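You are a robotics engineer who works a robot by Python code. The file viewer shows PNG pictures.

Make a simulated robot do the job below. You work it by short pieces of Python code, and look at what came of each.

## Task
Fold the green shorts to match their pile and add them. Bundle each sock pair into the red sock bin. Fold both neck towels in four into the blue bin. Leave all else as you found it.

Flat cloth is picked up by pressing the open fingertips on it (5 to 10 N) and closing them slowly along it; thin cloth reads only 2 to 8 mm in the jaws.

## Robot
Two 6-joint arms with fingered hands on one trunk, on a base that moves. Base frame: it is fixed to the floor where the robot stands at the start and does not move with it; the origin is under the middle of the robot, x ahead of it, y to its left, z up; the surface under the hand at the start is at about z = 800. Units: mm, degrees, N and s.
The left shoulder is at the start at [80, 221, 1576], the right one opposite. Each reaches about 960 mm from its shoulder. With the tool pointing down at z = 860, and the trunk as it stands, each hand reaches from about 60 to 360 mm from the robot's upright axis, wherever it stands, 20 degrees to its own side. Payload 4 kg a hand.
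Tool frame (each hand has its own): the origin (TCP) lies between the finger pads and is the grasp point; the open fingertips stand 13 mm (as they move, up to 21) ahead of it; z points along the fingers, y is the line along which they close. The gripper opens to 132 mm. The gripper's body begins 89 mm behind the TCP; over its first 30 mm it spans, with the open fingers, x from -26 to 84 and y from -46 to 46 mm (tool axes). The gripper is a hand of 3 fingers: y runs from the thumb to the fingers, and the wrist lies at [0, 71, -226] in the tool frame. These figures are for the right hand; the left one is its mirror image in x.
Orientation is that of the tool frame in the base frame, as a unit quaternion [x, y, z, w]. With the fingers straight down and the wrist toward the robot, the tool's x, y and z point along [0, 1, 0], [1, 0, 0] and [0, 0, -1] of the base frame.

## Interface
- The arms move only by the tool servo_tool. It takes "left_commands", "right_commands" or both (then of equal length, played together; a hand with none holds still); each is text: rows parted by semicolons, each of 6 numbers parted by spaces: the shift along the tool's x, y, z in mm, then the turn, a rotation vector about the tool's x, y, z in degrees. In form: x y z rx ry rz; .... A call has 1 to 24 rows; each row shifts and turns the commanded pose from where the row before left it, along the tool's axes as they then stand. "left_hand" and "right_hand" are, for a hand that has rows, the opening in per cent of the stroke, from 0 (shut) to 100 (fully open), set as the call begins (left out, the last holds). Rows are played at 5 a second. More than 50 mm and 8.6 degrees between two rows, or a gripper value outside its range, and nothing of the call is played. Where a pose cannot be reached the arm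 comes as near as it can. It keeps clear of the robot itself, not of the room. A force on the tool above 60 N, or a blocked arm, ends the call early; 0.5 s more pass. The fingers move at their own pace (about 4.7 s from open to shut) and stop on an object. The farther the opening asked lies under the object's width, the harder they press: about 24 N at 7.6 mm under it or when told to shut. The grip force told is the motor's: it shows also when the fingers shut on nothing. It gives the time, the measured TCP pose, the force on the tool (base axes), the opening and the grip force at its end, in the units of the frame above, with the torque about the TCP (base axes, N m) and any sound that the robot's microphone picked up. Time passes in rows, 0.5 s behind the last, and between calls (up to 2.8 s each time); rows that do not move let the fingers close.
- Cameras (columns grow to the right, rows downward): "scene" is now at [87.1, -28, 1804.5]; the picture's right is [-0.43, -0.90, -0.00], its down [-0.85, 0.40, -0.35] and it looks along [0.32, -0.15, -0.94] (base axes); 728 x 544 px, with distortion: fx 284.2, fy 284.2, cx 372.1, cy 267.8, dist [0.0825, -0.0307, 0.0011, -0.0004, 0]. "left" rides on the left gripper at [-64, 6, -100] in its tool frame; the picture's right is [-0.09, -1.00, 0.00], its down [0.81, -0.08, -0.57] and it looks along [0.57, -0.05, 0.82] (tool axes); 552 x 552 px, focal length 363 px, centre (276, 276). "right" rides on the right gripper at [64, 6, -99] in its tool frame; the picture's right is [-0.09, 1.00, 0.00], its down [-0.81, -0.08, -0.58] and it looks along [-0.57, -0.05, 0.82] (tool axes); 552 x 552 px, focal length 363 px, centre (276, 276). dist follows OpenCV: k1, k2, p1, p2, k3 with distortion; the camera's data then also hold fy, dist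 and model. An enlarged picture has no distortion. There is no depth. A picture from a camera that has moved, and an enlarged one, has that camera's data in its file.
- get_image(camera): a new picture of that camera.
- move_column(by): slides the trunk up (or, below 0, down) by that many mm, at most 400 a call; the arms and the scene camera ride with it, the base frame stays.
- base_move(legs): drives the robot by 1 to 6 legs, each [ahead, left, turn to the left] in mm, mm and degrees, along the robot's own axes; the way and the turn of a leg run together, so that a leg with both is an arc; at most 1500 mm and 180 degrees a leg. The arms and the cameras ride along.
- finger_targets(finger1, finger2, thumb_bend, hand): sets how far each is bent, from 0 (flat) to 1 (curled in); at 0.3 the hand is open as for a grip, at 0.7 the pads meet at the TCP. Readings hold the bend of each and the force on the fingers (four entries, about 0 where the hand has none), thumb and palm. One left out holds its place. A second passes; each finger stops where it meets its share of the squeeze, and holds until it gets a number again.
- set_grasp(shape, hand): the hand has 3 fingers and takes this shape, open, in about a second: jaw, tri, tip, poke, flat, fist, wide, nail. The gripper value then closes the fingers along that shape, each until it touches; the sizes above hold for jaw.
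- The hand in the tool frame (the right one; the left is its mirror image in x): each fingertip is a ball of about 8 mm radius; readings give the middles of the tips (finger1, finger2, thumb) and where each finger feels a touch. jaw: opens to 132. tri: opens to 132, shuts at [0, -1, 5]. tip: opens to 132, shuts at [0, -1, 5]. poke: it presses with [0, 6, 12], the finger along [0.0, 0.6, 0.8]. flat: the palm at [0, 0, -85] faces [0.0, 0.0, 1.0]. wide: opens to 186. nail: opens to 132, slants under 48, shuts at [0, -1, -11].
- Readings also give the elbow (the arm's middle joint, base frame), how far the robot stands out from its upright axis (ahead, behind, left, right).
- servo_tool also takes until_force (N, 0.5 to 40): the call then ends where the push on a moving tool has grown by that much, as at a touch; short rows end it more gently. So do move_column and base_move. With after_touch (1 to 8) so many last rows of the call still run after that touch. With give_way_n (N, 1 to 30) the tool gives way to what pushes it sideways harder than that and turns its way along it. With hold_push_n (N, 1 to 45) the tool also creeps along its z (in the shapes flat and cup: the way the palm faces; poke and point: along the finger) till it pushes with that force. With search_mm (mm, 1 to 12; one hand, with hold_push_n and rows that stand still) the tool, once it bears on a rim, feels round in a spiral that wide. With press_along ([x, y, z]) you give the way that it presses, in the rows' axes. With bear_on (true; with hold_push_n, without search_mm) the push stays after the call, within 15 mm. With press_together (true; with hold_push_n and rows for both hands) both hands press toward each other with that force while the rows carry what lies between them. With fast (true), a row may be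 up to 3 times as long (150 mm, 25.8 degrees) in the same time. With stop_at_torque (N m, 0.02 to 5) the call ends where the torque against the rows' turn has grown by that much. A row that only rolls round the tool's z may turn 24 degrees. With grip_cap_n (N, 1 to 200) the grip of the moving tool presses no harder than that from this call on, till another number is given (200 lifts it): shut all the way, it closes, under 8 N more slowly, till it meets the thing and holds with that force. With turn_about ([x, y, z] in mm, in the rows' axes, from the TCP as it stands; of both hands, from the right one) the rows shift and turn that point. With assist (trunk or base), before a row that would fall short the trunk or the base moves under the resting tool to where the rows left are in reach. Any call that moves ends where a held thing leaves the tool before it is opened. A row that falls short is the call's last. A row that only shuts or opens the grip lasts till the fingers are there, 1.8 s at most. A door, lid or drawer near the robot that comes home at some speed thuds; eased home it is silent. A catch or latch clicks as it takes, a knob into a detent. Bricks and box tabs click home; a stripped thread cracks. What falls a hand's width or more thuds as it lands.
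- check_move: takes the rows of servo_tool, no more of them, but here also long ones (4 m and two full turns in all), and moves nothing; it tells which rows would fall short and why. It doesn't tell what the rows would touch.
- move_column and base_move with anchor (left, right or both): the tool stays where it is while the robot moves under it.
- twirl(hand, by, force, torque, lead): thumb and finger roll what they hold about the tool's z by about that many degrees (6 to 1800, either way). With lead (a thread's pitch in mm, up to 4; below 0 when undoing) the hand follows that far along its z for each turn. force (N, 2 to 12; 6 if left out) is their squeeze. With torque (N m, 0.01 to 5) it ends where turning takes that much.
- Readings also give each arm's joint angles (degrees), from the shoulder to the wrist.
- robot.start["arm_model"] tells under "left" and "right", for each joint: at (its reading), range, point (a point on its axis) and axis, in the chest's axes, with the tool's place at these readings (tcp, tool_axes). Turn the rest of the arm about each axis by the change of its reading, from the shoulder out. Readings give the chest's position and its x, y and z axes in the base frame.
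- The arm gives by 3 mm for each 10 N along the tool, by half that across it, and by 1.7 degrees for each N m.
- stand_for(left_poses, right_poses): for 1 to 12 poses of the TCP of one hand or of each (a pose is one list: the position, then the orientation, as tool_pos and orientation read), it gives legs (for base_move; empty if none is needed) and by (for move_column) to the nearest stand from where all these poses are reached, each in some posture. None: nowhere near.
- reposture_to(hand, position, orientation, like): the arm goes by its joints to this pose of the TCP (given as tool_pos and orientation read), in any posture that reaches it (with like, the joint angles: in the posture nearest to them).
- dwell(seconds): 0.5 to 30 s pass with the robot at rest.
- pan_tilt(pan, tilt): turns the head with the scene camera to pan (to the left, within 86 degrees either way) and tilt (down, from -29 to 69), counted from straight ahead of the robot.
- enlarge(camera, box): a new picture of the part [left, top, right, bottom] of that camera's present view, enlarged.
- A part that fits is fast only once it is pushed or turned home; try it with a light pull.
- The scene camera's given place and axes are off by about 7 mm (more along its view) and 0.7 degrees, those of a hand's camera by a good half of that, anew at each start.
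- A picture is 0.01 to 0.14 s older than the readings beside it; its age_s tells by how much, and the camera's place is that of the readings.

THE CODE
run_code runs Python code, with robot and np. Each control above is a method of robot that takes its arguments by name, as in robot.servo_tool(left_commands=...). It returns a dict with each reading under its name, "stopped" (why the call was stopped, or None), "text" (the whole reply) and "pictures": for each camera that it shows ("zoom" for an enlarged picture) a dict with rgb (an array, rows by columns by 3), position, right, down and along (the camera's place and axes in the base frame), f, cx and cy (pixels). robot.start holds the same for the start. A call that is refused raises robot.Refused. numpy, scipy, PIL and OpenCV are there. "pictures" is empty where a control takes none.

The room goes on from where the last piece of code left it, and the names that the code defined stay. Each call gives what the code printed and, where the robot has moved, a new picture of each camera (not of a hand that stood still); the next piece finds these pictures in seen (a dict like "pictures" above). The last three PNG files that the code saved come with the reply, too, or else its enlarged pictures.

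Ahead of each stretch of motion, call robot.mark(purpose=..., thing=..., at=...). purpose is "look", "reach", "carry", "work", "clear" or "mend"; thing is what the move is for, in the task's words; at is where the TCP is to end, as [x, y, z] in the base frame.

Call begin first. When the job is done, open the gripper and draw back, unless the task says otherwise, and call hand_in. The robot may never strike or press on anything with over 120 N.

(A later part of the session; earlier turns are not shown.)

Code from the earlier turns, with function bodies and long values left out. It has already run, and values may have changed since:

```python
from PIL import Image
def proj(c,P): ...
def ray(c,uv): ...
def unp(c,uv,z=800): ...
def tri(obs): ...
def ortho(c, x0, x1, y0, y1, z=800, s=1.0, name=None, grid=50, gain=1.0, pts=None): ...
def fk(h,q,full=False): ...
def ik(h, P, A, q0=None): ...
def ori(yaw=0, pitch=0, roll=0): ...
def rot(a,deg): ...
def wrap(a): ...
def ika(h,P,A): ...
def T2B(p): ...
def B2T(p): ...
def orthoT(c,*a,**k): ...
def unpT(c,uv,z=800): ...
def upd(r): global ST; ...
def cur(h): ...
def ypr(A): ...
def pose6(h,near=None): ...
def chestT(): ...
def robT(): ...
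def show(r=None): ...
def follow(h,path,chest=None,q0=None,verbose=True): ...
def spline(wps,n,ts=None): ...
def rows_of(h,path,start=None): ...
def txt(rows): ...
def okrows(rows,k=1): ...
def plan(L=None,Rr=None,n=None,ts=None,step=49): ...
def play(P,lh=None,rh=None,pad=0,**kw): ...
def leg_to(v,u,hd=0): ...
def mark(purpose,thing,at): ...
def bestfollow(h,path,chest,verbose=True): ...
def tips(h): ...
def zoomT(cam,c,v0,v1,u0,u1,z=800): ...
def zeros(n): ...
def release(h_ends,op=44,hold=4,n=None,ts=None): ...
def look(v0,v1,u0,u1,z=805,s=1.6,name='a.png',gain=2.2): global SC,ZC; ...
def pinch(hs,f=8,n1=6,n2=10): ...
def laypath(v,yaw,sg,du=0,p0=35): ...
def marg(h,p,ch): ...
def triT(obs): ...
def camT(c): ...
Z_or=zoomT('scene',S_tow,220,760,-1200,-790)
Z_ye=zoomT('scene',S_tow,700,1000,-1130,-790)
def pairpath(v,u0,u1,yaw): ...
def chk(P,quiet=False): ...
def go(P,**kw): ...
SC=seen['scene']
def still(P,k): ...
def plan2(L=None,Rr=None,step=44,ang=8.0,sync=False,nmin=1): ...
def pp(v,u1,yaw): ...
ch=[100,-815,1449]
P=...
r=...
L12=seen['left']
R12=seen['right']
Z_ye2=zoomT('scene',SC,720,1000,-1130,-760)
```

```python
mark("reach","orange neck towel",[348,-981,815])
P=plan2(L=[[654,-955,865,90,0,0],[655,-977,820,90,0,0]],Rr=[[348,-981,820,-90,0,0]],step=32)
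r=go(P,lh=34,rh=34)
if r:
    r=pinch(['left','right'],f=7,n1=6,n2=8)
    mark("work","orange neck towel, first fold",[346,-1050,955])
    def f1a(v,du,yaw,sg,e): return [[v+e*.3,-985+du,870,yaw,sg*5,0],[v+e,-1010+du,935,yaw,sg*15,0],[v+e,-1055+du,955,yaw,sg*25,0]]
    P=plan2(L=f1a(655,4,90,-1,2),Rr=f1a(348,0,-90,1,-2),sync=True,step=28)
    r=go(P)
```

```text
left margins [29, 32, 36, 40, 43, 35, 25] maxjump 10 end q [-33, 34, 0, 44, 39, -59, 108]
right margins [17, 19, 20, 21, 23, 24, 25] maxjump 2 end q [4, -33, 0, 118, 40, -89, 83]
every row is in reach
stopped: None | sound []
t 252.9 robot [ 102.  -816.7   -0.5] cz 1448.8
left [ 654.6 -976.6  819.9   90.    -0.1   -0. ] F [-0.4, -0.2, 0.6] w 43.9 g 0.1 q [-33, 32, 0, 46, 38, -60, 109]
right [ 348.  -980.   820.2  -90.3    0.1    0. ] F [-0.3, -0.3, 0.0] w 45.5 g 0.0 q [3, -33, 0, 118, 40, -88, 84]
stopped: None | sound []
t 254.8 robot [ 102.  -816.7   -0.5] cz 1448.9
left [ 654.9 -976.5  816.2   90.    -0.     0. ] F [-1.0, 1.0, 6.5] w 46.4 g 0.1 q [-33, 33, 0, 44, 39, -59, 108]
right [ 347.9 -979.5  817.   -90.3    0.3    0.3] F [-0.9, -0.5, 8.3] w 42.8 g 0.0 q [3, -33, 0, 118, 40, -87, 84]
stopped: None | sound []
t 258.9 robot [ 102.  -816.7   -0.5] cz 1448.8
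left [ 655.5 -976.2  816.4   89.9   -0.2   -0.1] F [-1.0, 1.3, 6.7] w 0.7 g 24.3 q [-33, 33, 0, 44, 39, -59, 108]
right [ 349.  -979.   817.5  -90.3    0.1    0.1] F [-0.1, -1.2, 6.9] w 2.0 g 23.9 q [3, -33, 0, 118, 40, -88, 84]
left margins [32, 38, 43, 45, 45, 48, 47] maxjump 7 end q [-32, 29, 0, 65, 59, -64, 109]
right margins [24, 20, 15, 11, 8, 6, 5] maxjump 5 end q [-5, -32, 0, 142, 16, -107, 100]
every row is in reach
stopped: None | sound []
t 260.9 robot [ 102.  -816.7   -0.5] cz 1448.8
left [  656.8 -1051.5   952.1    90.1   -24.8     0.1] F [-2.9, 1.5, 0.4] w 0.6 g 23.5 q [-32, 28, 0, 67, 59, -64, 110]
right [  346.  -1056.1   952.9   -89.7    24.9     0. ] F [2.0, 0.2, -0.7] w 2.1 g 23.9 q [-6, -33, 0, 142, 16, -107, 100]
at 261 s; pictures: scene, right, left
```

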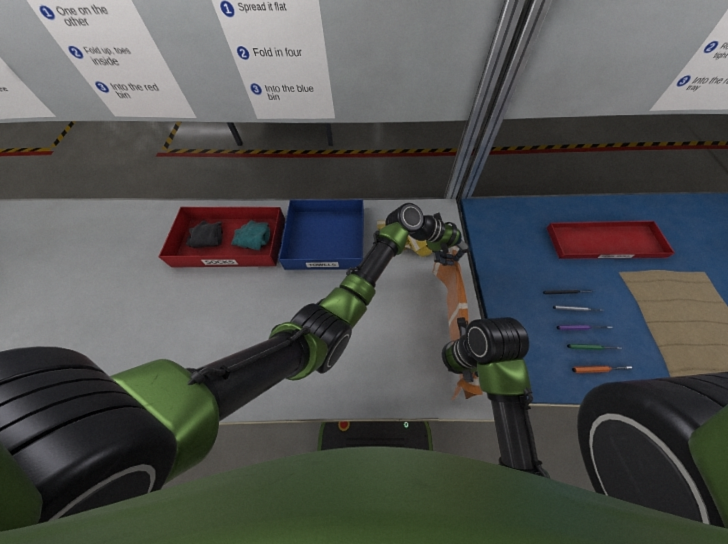

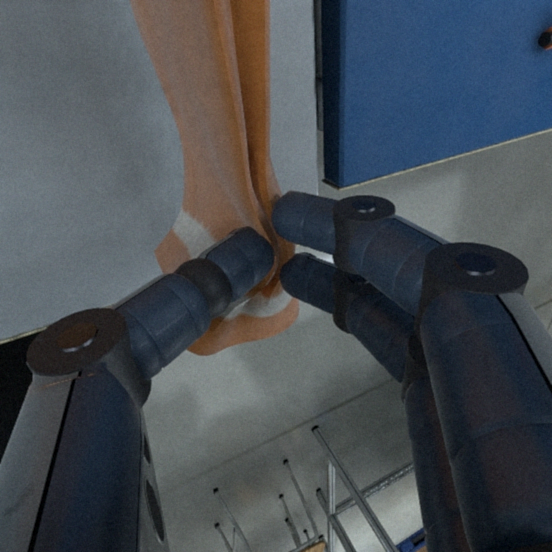

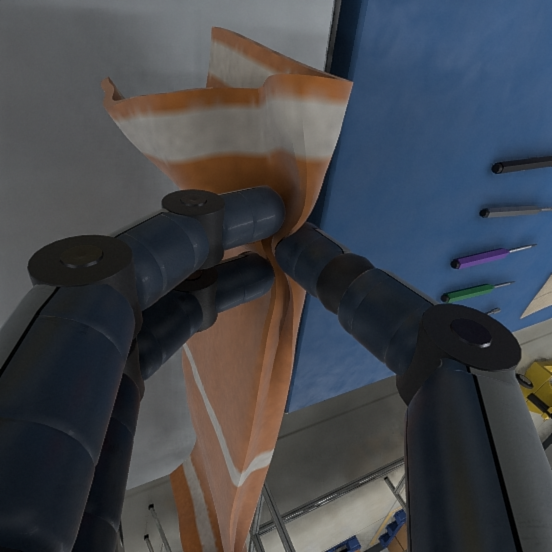

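```python
def f1b(v,du,yaw,sg): return [[v,-995+du,938,yaw,sg*30,0],[v,-940+du,905,yaw,sg*36,0],[v,-885+du,858,yaw,sg*42,0],[v,-845+du,830,yaw,sg*45,0]]
mark("work","orange neck towel, first fold",[346,-845,830])
P=plan2(L=f1b(657,2,90,-1),Rr=f1b(346,0,-90,1),sync=True,step=22)
r=go(P)
look(230,760,-1100,-720,z=806,s=1.8,gain=1.8)
```

```text
left margins [49, 48, 47, 46, 44, 43, 41, 40, 38, 34, 29, 23] maxjump 6 end q [-4, 23, 0, 42, 88, -84, 65]
right margins [6, 8, 10, 13, 14, 14, 15, 16, 17, 17, 18, 20] maxjump 8 end q [-61, -6, 0, 96, -3, -95, 151]
every row is in reach
stopped: None | sound []
t 264.3 robot [ 102.  -816.7   -0.5] cz 1448.8
left [ 656.  -842.1  829.5   89.8  -45.1   -0. ] F [-3.1, 0.2, 1.9] w 0.6 g 24.2 q [-4, 22, 0, 44, 87, -84, 66]
right [ 346.1 -843.8  829.   -89.9   45.     0.1] F [0.7, -0.9, 0.5] w 2.1 g 24.1 q [-62, -6, 0, 96, -2, -95, 152]
at 264 s; pictures: scene, right, left, a.png
```

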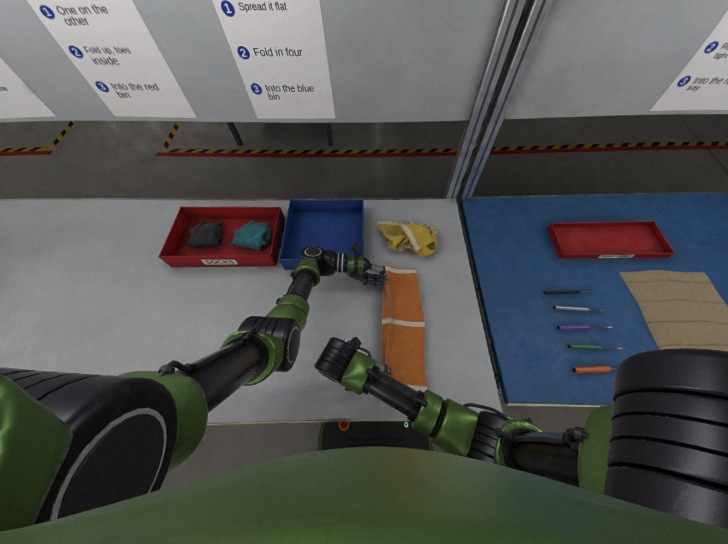

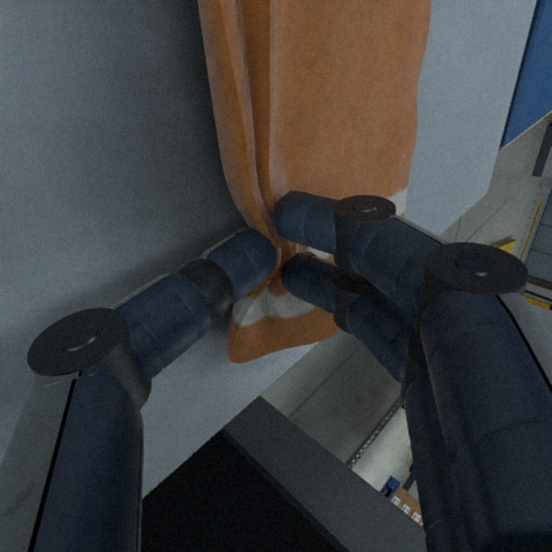

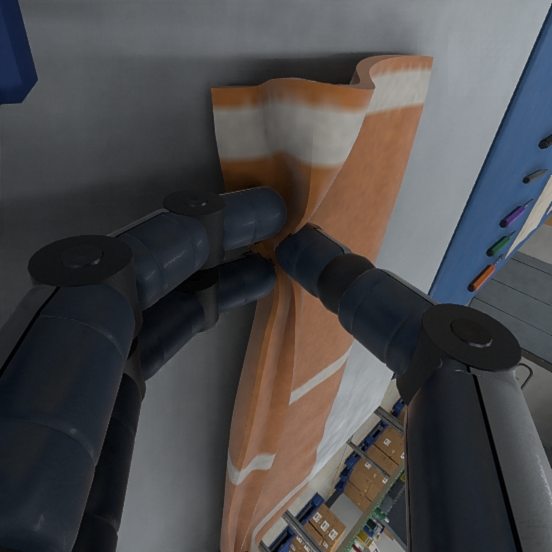

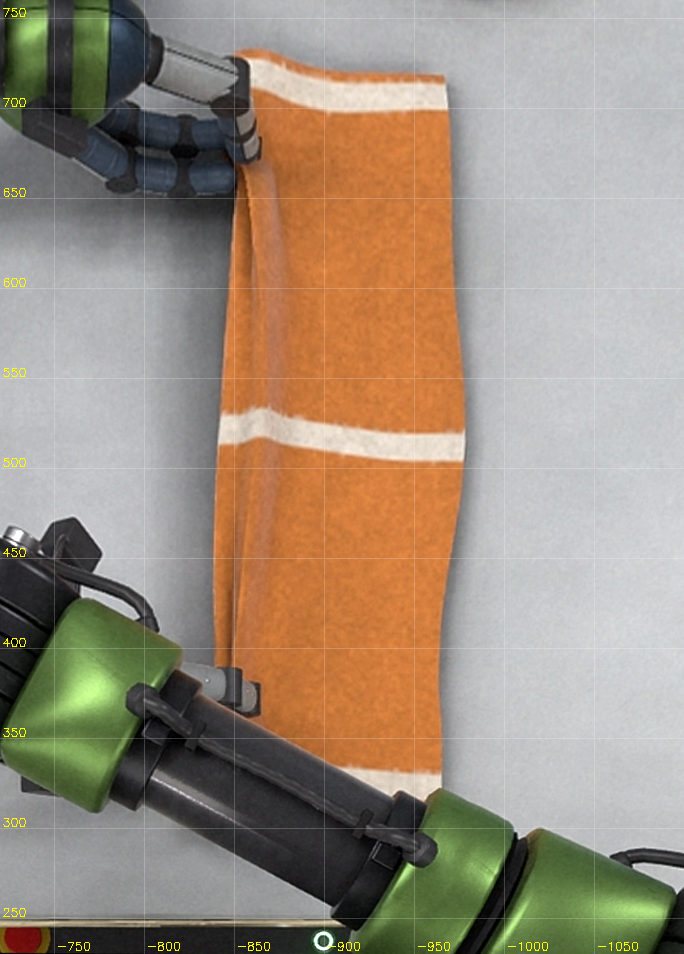

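```python
mark("clear","orange neck towel",[690,-760,900])
P=plan2(L=[[657,-815,836,90,-45,0],[668,-785,865,90,-38,0],[700,-770,910,90,-25,0]],Rr=[[346,-815,836,-90,45,0],[346,-800,870,-90,38,0],[350,-850,915,-90,22,0]],sync=True,step=22)
r=go(still(P,4),lh=21,rh=21)
look(230,760,-1100,-720,z=808,s=1.8,gain=1.8)
```

```text
left margins [24, 24, 24, 24, 25, 27, 27, 26, 26, 26, 26] maxjump 7 end q [-2, 22, 0, 70, 65, -89, 92]
right margins [20, 20, 20, 20, 19, 18, 17, 17, 18, 19, 21] maxjump 8 end q [-51, -17, 0, 125, 11, -94, 143]
every row is in reach
stopped: None | sound []
t 268.5 robot [ 102.  -816.7   -0.5] cz 1448.8
left [ 700.5 -770.9  909.8   90.2  -25.1   -0. ] F [-1.8, 0.5, 1.0] w 28.3 g 0.1 q [-1, 21, 0, 71, 65, -89, 92]
right [ 349.1 -850.9  914.8  -89.9   22.2   -0.3] F [-0.7, 0.6, -1.3] w 28.3 g 0.1 q [-52, -17, 0, 125, 11, -94, 144]
at 269 s; pictures: scene, right, left, a.png
```

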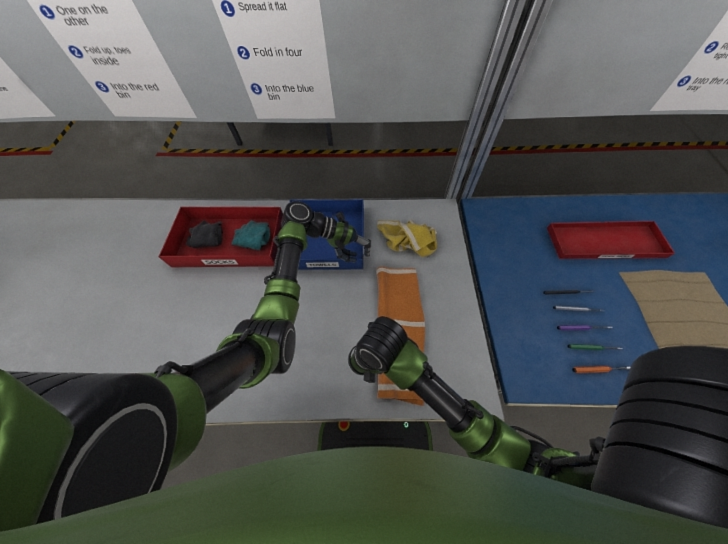

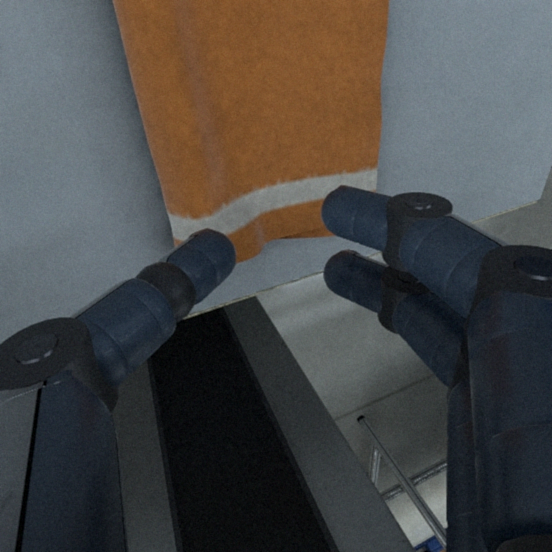

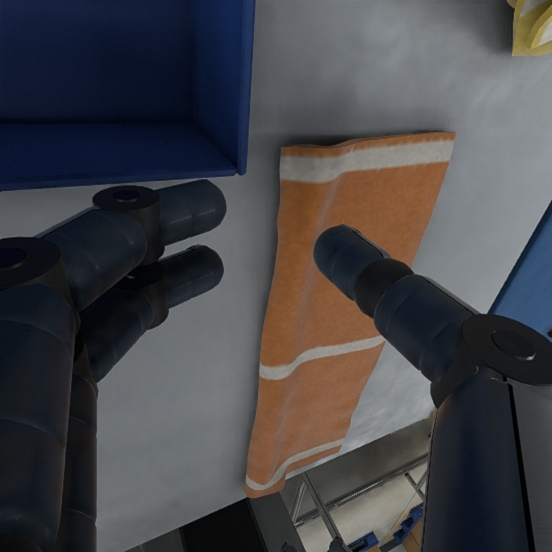

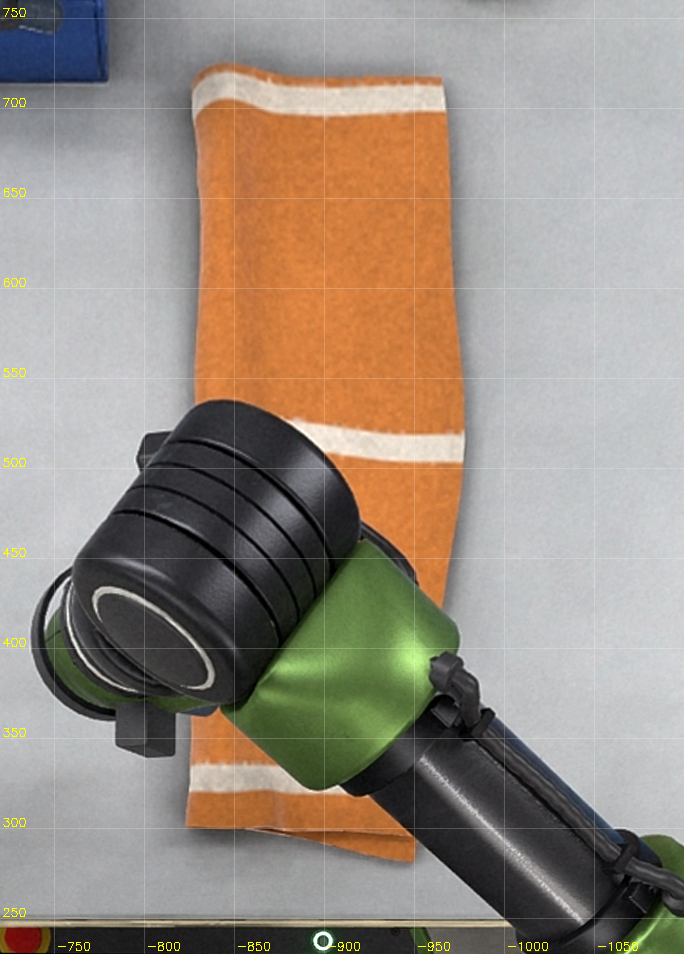

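```python
W2=[[504,-899,815,-178,0,0],[530,-870,930,-170,0,0],[640,-660,1075,-130,-10,0],[808,-450,1075,-90,-25,0],[808,-520,1045,-90,-28,0],[808,-600,970,-90,-30,0],[808,-660,890,-90,-32,0],[808,-697,838,-90,-33,0]]
for rv in (105,125):
  for ru in (-560,-620):
    for cz in (1400,1340,1290):
        ch=[rv,ru,cz]; print(ch,[marg('right',p,ch) for p in W2])
# left hand, coming from the left with its fingers trailing
W3=[[808,-450,1075,90,25,0],[808,-520,1045,90,28,0],[808,-600,970,90,30,0],[808,-660,890,90,32,0],[808,-697,838,90,33,0]]
for cz in (1400,1340,1290): print('L',cz,[marg('left',p,[120,-816,cz]) for p in W3])
```

```text
[105, -560, 1400] [23, 18, 17, 31, 27, 24, -99, -99]
[105, -560, 1340] [19, 12, 9, 27, 24, 21, 20, -99]
[105, -560, 1290] [16, 8, 3, 25, 21, 19, 17, 18]
[105, -620, 1400] [10, 8, 15, 30, 32, 29, -99, -99]
[105, -620, 1340] [8, 6, 10, 33, 29, 26, 25, 0]
[105, -620, 1290] [6, 4, 5, 30, 26, 24, 22, 22]
[125, -560, 1400] [25, 16, 16, 29, 26, 23, 16, -99]
[125, -560, 1340] [21, 10, 8, 26, 23, 20, 19, 15]
[125, -560, 1290] [15, 5, 1, 23, 20, 18, 16, 16]
[125, -620, 1400] [12, 9, 14, 35, 31, 28, 18, -99]
[125, -620, 1340] [9, 6, 9, 32, 28, 25, 24, 19]
[125, -620, 1290] [7, 3, 4, 29, 25, 23, 21, 21]
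L 1400 [-5, -1, 10, 25, 5]
L 1340 [-11, -8, 2, 15, 26]
L 1290 [-15, -13, -3, 8, 18]
at 269 s; pictures: none, as the robot has not moved
```

```python
p=robT(); dv,du=120-p[0],-570-p[1]
mark("reach","orange neck towel, cross fold line",[504,-899,860])
P=plan2(L=[[640,-700,985,100,-10,0],[500,-500,1020,120,0,0]],Rr=[[420,-1000,965,-120,10,0],[504-dv,-899-du,990,-179,0,0]])
r=go(P,lh=36,rh=38)
if r:
    r=upd(robot.base_move(legs=[leg_to(120,-570,0)]))
    r=upd(robot.move_column(by=-129)); show(r)
    look(230,760,-1100,-720,z=808,s=1.8,gain=1.8)
```

```text
left margins [24, 22, 19, 16, 14, 11, 9, 7, 4, 2, 0, -1] maxjump 10 end q [29, -2, 0, 129, 46, -116, 116]
right margins [17, 13, 11, 10, 10, 10, 10, 11, 11, 12, 12, 12] maxjump 12 end q [25, -14, 0, 134, 17, -83, 157]
left hand would fall short: row 12 (row 12: joint 5 at its end (1 is at the shoulder); short by 21.0 mm and 1.0 degrees; the last pose is in reach with the trunk moved by 50.0 mm; with assist the robot looks for a place from which the rows are in reach)
NOT PLAYED
at 269 s; pictures: scene
```

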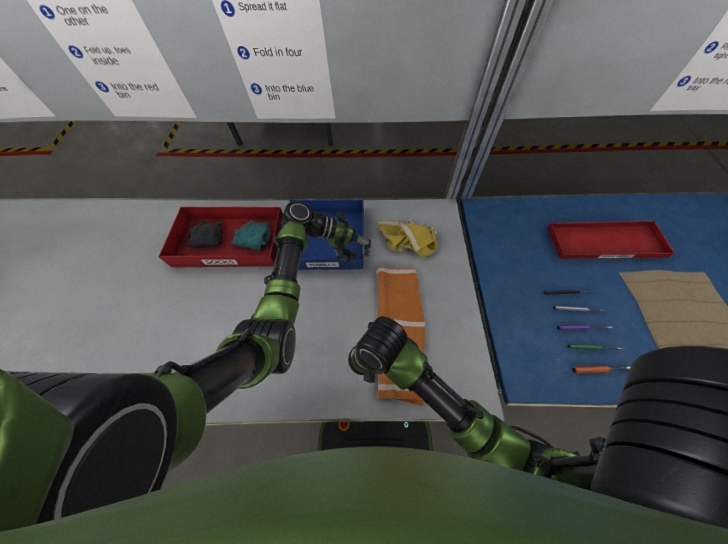

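```python
P=plan2(L=[[640,-700,985,110,-10,0],[500,-520,1015,150,0,0]],Rr=[[420,-1000,965,-120,10,0],[504-dv,-899-du,990,-179,0,0]])
r=go(P,lh=36,rh=38)
if r:
    r=upd(robot.base_move(legs=[leg_to(120,-570,0)]))
    r=upd(robot.move_column(by=-129)); show(r)
    look(230,760,-1100,-720,z=808,s=1.8,gain=1.8)
```

```text
left margins [26, 25, 24, 23, 22, 22, 21, 19, 19, 16, 14, 12] maxjump 10 end q [24, -9, 0, 135, 31, -97, 139]
right margins [17, 13, 11, 10, 10, 10, 10, 11, 11, 12, 12, 12] maxjump 12 end q [25, -14, 0, 134, 17, -83, 157]
every row is in reach
stopped: None | sound []
t 272.2 robot [ 102.  -816.7   -0.5] cz 1448.8
left [ 499.7 -519.6 1015.1  150.1    0.1   -0.1] F [-0.1, -0.4, 0.3] w 46.8 g 0.0 q [24, -9, 0, 135, 32, -98, 138]
right [  485.8 -1147.    989.5  -179.2    -0.2    -0. ] F [0.1, 0.5, -0.1] w 49.9 g 0.2 q [25, -15, 0, 135, 17, -83, 158]
stopped: None | sound []
t 276.7 robot [ 123.1 -567.8    0.3] cz 1319.8
left [ 513.7 -265.4  886.9  150.8    0.1   -0.1] F [-0.3, 0.1, 0.8] w 46.8 g 0.1 q [24, -9, 0, 135, 32, -98, 138]
right [ 506.  -892.9  860.8 -178.6   -0.2   -0. ] F [-0.4, 0.0, 0.2] w 49.9 g 0.0 q [25, -15, 0, 135, 17, -83, 158]
at 277 s; pictures: scene, right, left, a.png
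```

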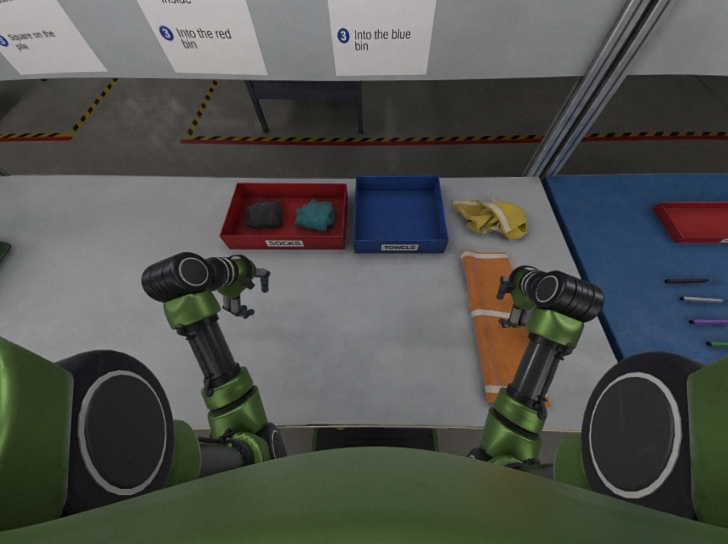

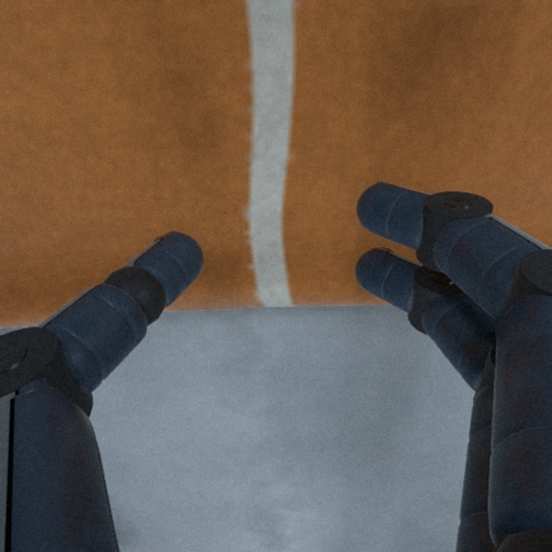

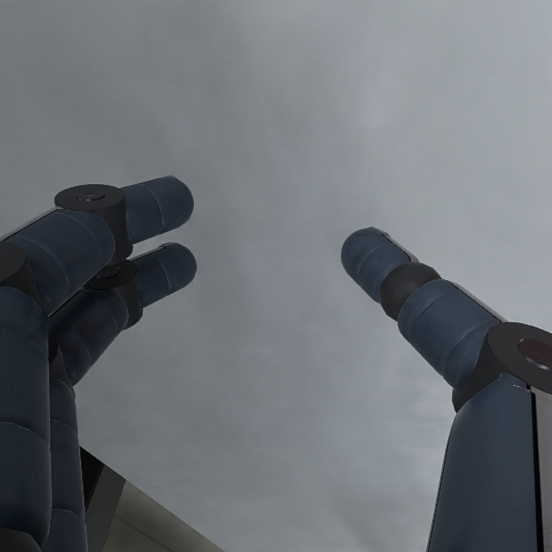

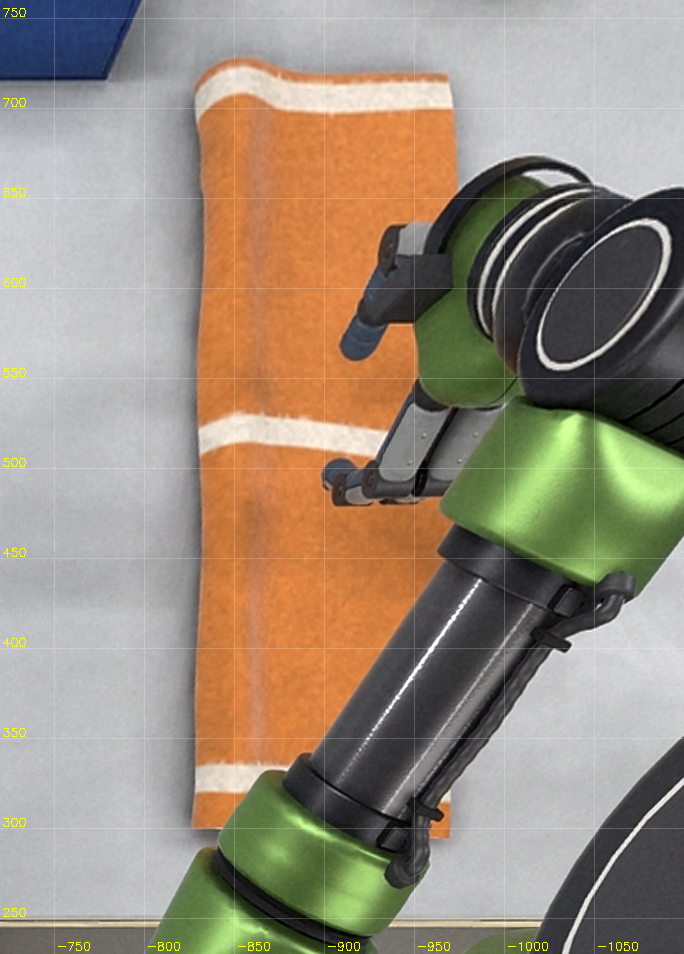

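```python
st=unpT(seen['right'],[[270,150],[270,50]],809); print(st.round())
Z_ye3=zoomT('scene',SC,720,1000,-1130,-760)
Image.fromarray(np.clip(Z_ye3['rgb']*2.0,0,255).astype(np.uint8)).save('b.png')
v0=float(st[:,0].mean()-8)
P=plan2(Rr=[[v0,-897,824,-180,0,0]],step=22)
r=go(P)
if r:
    r=pinch(['right'],f=8,n1=6,n2=8)
    mark("carry","orange neck towel, folded in four",[808,-450,1075])
    P=plan2(Rr=[[v0+3,-895,880,-179,0,0],[530,-870,970,-172,0,0],[570,-800,1060,-155,-4,0]],step=32)
    r=go(P)
```

```text
[[ 507. -914.  809.]
 [ 504. -949.  809.]]
right margins [14, 16] maxjump 4 end q [26, -18, 0, 130, 17, -76, 155]
every row is in reach
stopped: None | sound []
t 277.7 robot [ 123.1 -567.8    0.3] cz 1319.8
left [ 513.9 -265.4  886.8  150.8    0.1   -0.1] F [0.0, 0.3, 0.2] w 46.8 g 0.0 q [24, -9, 0, 135, 32, -98, 138]
right [ 497.3 -896.8  823.8 -180.    -0.1   -0.1] F [0.1, 0.7, 0.9] w 49.9 g 0.1 q [26, -18, 0, 131, 17, -76, 156]
stopped: None | sound []
t 279.1 robot [ 123.1 -567.8    0.3] cz 1319.9
left [ 513.5 -265.2  886.6  150.8    0.1    0.1] F [0.0, -0.1, 0.8] w 46.8 g 0.1 q [24, -9, 0, 135, 32, -98, 138]
right [ 497.2 -896.7  819.4 -180.    -0.2   -0. ] F [0.4, -0.1, 7.7] w 49.6 g 0.1 q [26, -18, 0, 130, 17, -75, 155]
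stopped: None | sound []
t 283.3 robot [ 123.1 -567.8    0.3] cz 1319.9
left [ 513.4 -265.1  886.7  150.8    0.1    0.1] F [-0.3, 0.3, 0.5] w 46.8 g 0.0 q [24, -9, 0, 135, 32, -98, 138]
right [ 497.1 -896.4  819.4 -180.    -0.3    0.1] F [-0.3, 0.2, 8.5] w 6.8 g 23.8 q [26, -19, 0, 131, 17, -75, 155]
right margins [13, 9, 7, 5, 4, 4, 1, -1, -3] maxjump 6 end q [10, 17, 0, 143, 27, -118, 167]
right hand would fall short: row 8, 9 (row 8: joint 5 at its end (1 is at the shoulder); short by 11.0 mm and 2.0 degrees; the last pose is in reach with the trunk moved by 50.0 mm; with assist the robot looks for a place from which the rows are in reach)
NOT PLAYED
at 283 s; pictures: scene, right, b.png
```

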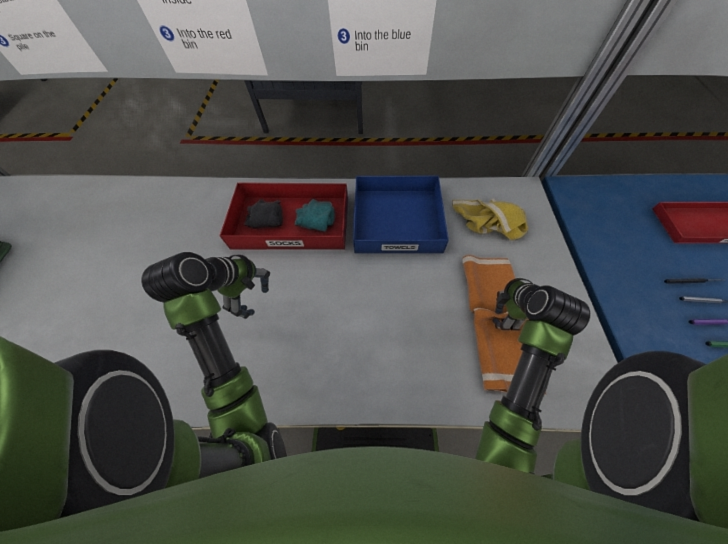

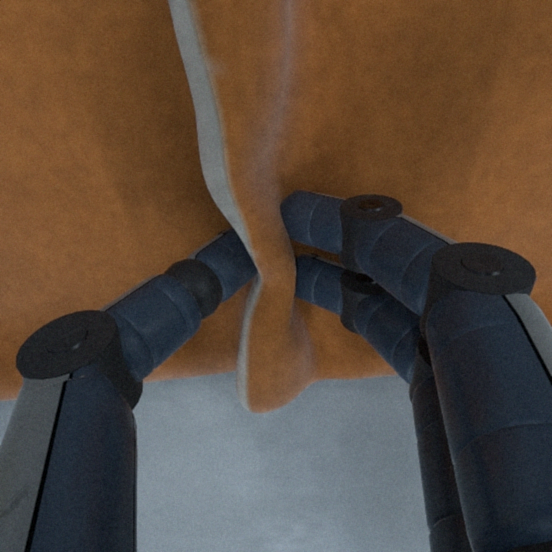

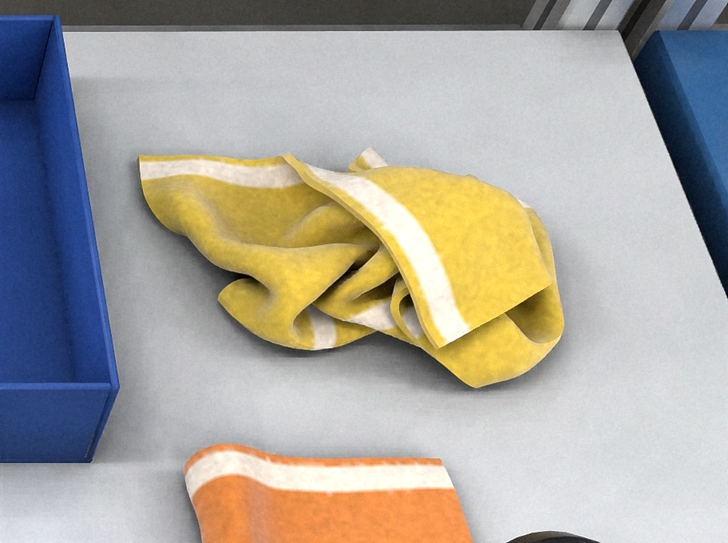

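```python
P=plan2(Rr=[[503,-895,880,-179,0,0],[560,-860,975,-172,-3,0],[640,-740,1070,-148,-10,0],[740,-570,1085,-115,-19,0],[806,-440,1080,-90,-25,0]],step=36)
r=go(P)
SC=robot.get_image(camera='scene')['pictures']['scene']
Zc=robot.enlarge(camera='scene',box=[220,90,460,270])['pictures']['zoom']
Image.fromarray(np.clip(Zc['rgb']*2.0,0,255).astype(np.uint8)).save('a.png')
```

```text
right margins [12, 9, 7, 6, 6, 6, 5, 5, 5, 6, 7, 10, 12, 15, 18, 20, 22, 24, 25, 26] maxjump 12 end q [-17, 52, 0, 67, 60, -88, 123]
every row is in reach
stopped: None | sound []
t 288.6 robot [ 123.1 -567.8    0.3] cz 1319.8
left [ 513.8 -264.8  886.4  150.8    0.1    0.1] F [-0.2, 0.8, 0.6] w 46.8 g 0.1 q [24, -9, 0, 135, 32, -98, 138]
right [ 807.9 -440.  1076.8  -90.1  -25.1   -0.2] F [0.6, -0.4, 1.0] w 6.0 g 24.3 q [-17, 51, 0, 69, 60, -89, 124]
at 289 s; pictures: scene, right, a.png
```

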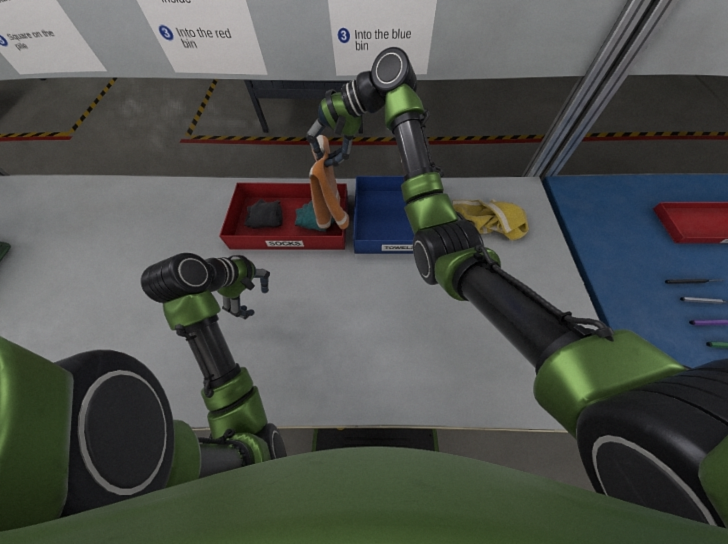

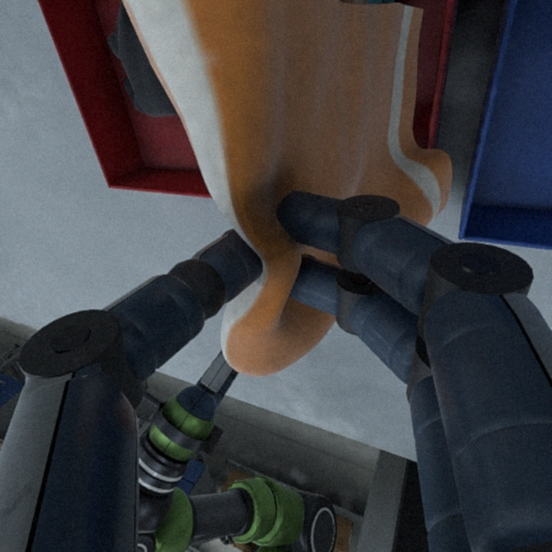

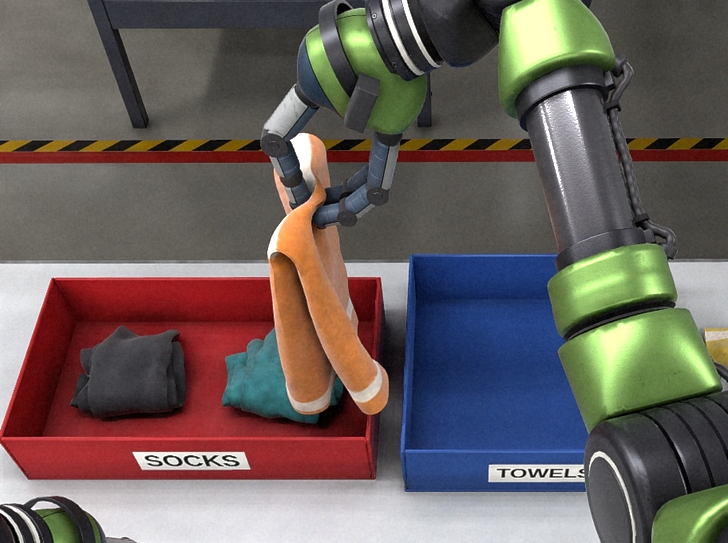

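```python
print('ends',unpT(Zc,[[310,413],[372,413]],888).round())
print('tri',triT([(Zc,(384,402)),(seen['right'],(450,185))]))
print('blue rim',unpT(Zc,[[403,450],[411,256],[590,450]],870).round(),'floor',unpT(Zc,[[406,490],[412,299]],801).round())
print('blue right',unpT(Z_ye3,[[115,385],[58,18]],870).round(),unpT(Z_ye3,[[92,461]],801).round())
c,_=chestT()
for v in (810,825,840): print(v,[marg('right',[v]+p[1:],[c[0],c[1],c[2],0.3]) for p in W2[3:]])
```

```text
ends [[ 751. -412.  888.]
 [ 751. -471.  888.]]
tri (array([ 763.9, -483.9,  889.2]), array([1.7, 1.7]))
blue rim [[ 721. -501.  870.]
 [ 983. -500.  870.]
 [ 722. -681.  870.]] floor [[ 720. -500.  801.]
 [ 987. -498.  801.]]
blue right [[ 722. -779.  870.]
 [ 987. -779.  870.]] [[ 720. -782.  801.]]
810 [25, 22, 20, 18, 18]
825 [26, 23, 20, 19, 11]
840 [28, 24, 21, 21, -99]
at 289 s; pictures: none, as the robot has not moved
```

```python
mark("carry","orange neck towel into the blue bin",[812,-695,842])
P=plan2(Rr=[[812,-446,1050,-90,-25,0],[812,-520,1036,-90,-28,0],[812,-600,970,-90,-30,0],[812,-662,900,-90,-32,0],[812,-692,866,-90,-33,0]],step=24)
r=go(P)
SC=robot.get_image(camera='scene')['pictures']['scene']
Zc=robot.enlarge(camera='scene',box=[335,150,495,270])['pictures']['zoom']
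Image.fromarray(np.clip(Zc['rgb']*2.0,0,255).astype(np.uint8)).save('a.png')
```

```text
right margins [27, 26, 25, 23, 22, 21, 21, 20, 20, 19, 19, 18, 18, 17, 17] maxjump 5 end q [9, 41, 0, 47, 73, -97, 86]
every row is in reach
stopped: None | sound []
t 293.7 robot [ 123.1 -567.8    0.3] cz 1319.8
left [ 513.9 -265.4  886.6  150.8    0.1   -0.1] F [0.1, 0.7, 0.4] w 46.8 g 0.1 q [24, -9, 0, 135, 32, -98, 138]
right [ 811.6 -692.3  865.6  -89.8  -33.1   -0. ] F [0.8, 0.4, 1.1] w 6.2 g 23.6 q [8, 40, 0, 49, 73, -98, 87]
at 294 s; pictures: scene, right, a.png
```

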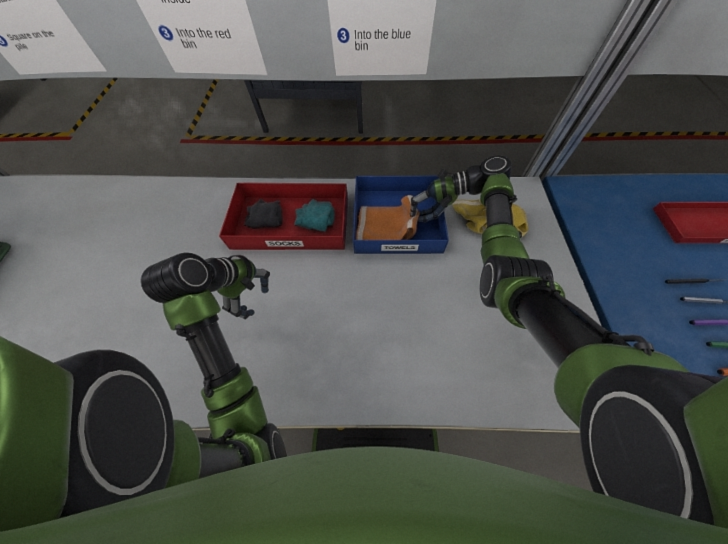

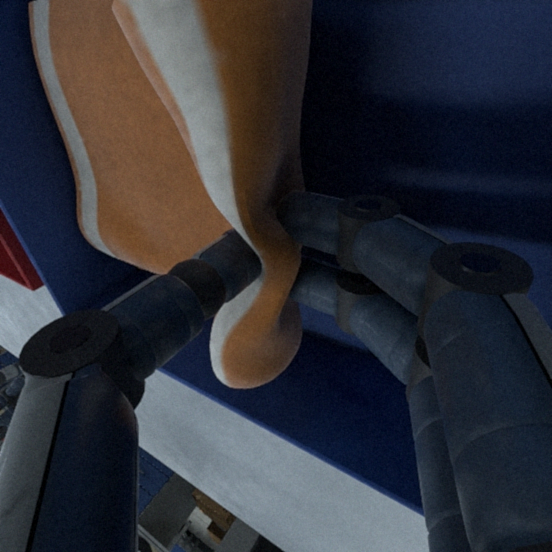

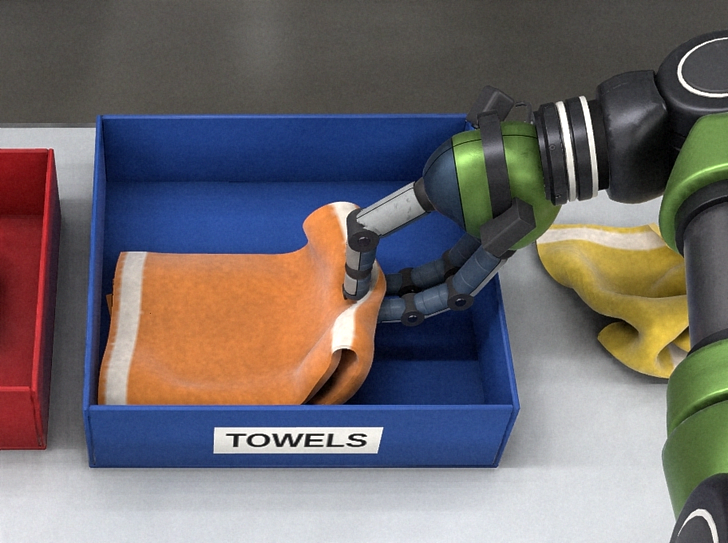

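```python
P=plan2(Rr=[[812,-705,880,-90,-33,0],[812,-727,885,-90,-34,0]],step=12)
r=go(P)
if r:
    mark("clear","orange neck towel",[760,-800,960])
    P=plan2(Rr=[[812,-750,905,-90,-33,0],[795,-800,950,-105,-22,0],[740,-860,975,-135,-8,0]],step=28)
    r=go(still(P,5),rh=22)
    look(680,1020,-830,-450,z=812,s=2.2,gain=2)
```

```text
right margins [16, 15, 14, 13] maxjump 1 end q [12, 43, 0, 48, 74, -101, 87]
every row is in reach
stopped: None | sound []
t 295.1 robot [ 123.1 -567.8    0.3] cz 1319.8
left [ 513.8 -265.7  886.7  150.8    0.1   -0.1] F [0.1, 0.7, 0.3] w 46.8 g 0.0 q [24, -9, 0, 135, 32, -98, 138]
right [ 811.4 -727.   885.9  -90.2  -34.2   -0.2] F [0.8, 0.7, 0.9] w 6.2 g 24.3 q [12, 41, 0, 50, 74, -101, 88]
right margins [13, 13, 13, 13, 13, 11, 11, 12, 14, 15, 15, 16, 16] maxjump 12 end q [18, 26, 0, 103, 42, -99, 136]
every row is in reach
stopped: None | sound []
t 299.0 robot [ 123.1 -567.8    0.3] cz 1319.8
left [ 513.7 -265.6  886.7  150.8    0.1   -0.1] F [0.0, 0.6, 0.1] w 46.8 g 0.1 q [24, -9, 0, 135, 32, -98, 138]
right [ 739.8 -860.   976.  -135.1   -8.1    0.3] F [0.1, 0.7, 0.2] w 29.7 g 0.2 q [17, 26, 0, 104, 42, -99, 136]
at 299 s; pictures: scene, right, a.png
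```

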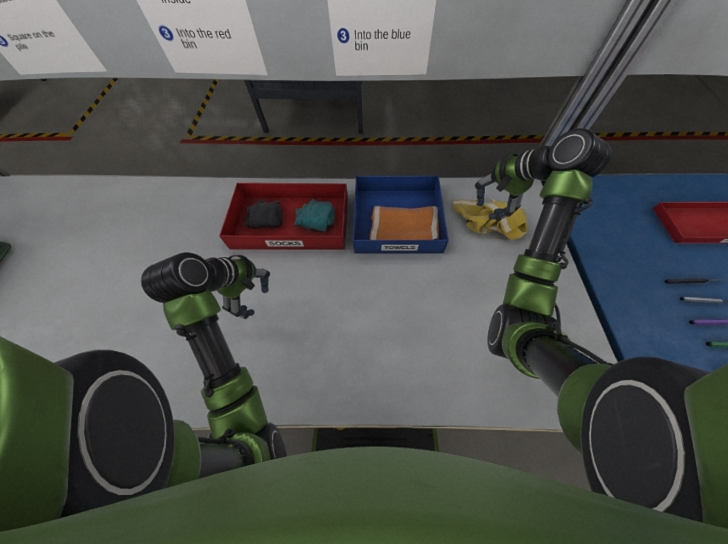

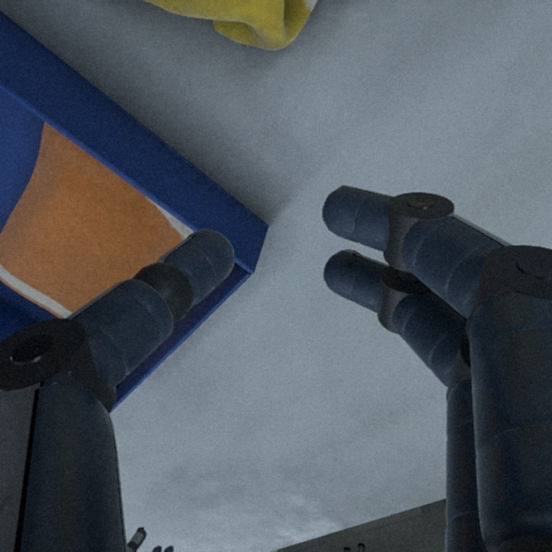

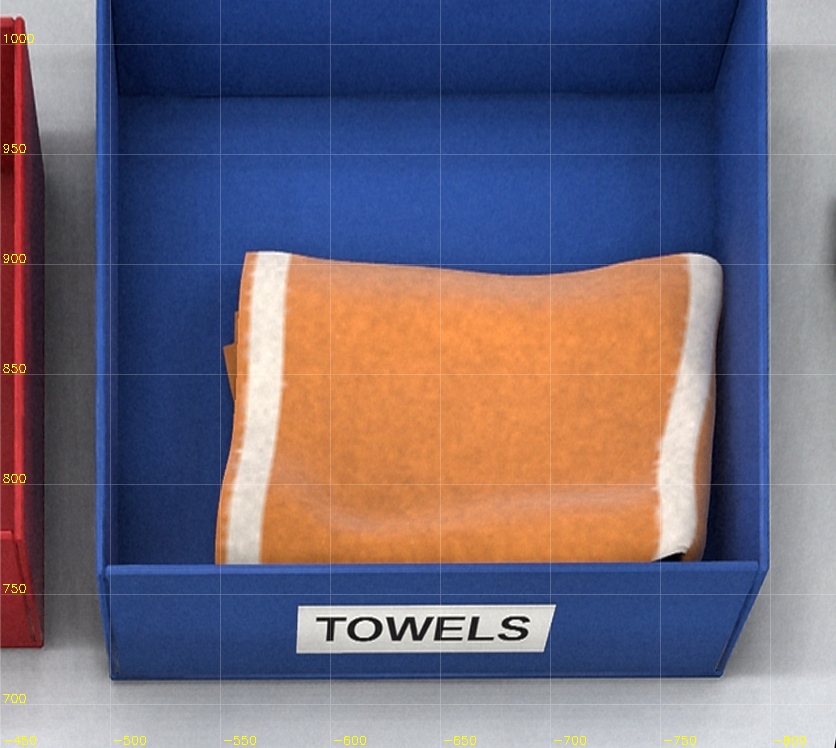

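```python
F={'A':[(100,142),(143,146),(139,156)],'B':[(416,352),(417,364),(439,347)],'K':[(252,141),(292,145),(286,153)],'E':[(530,280),(540,292),(551,284)],'C':[(343,129),(385,137),(369,148)],'N':[(457,389),(468,405),(476,387)]}
YP={}
for k,v in F.items():
    YP[k],e=triT(list(zip([Z_ye,Z_ye2,Z_ye3],v))); print(k,YP[k],e)
print('AK',np.linalg.norm(YP['A']-YP['K']),'KB',np.linalg.norm(YP['B']-YP['K']),'BE',np.linalg.norm(YP['B']-YP['E']))
orthoT(Z_ye3,720,1000,-1120,-760,z=830,s=3,name='a.png',gain=1.8,pts=list(YP.values()));
orthoT(Z_ye2,720,1000,-1120,-760,z=830,s=3,name='b.png',gain=1.8,pts=list(YP.values()));
Image.fromarray(np.clip(Z_ye*1 if False else Z_ye['rgb']*2.0,0,255).astype(np.uint8)).resize((1456,1086),Image.BICUBIC).crop((150,200,1200,850)).save('c.png')
```

```text
A [ 929.5 -833.6  814. ] [1.4 0.4 1.6]
B [ 768.7 -968.2  838.5] [1.9 0.4 1.8]
K [ 914.7 -913.3  831.7] [2.2 0.8 1.9]
E [  802.5 -1031.5   851.5] [1.8 0.8 1.3]
C [ 920.8 -964.6  830.7] [1.7 0.3 1.8]
N [ 760.8 -997.   812.7] [1.6 0.3 1.7]
AK 82.97240505131805 KB 156.1289531124833 BE 72.92688118931174
at 299 s; pictures: a.png, b.png, c.png
```

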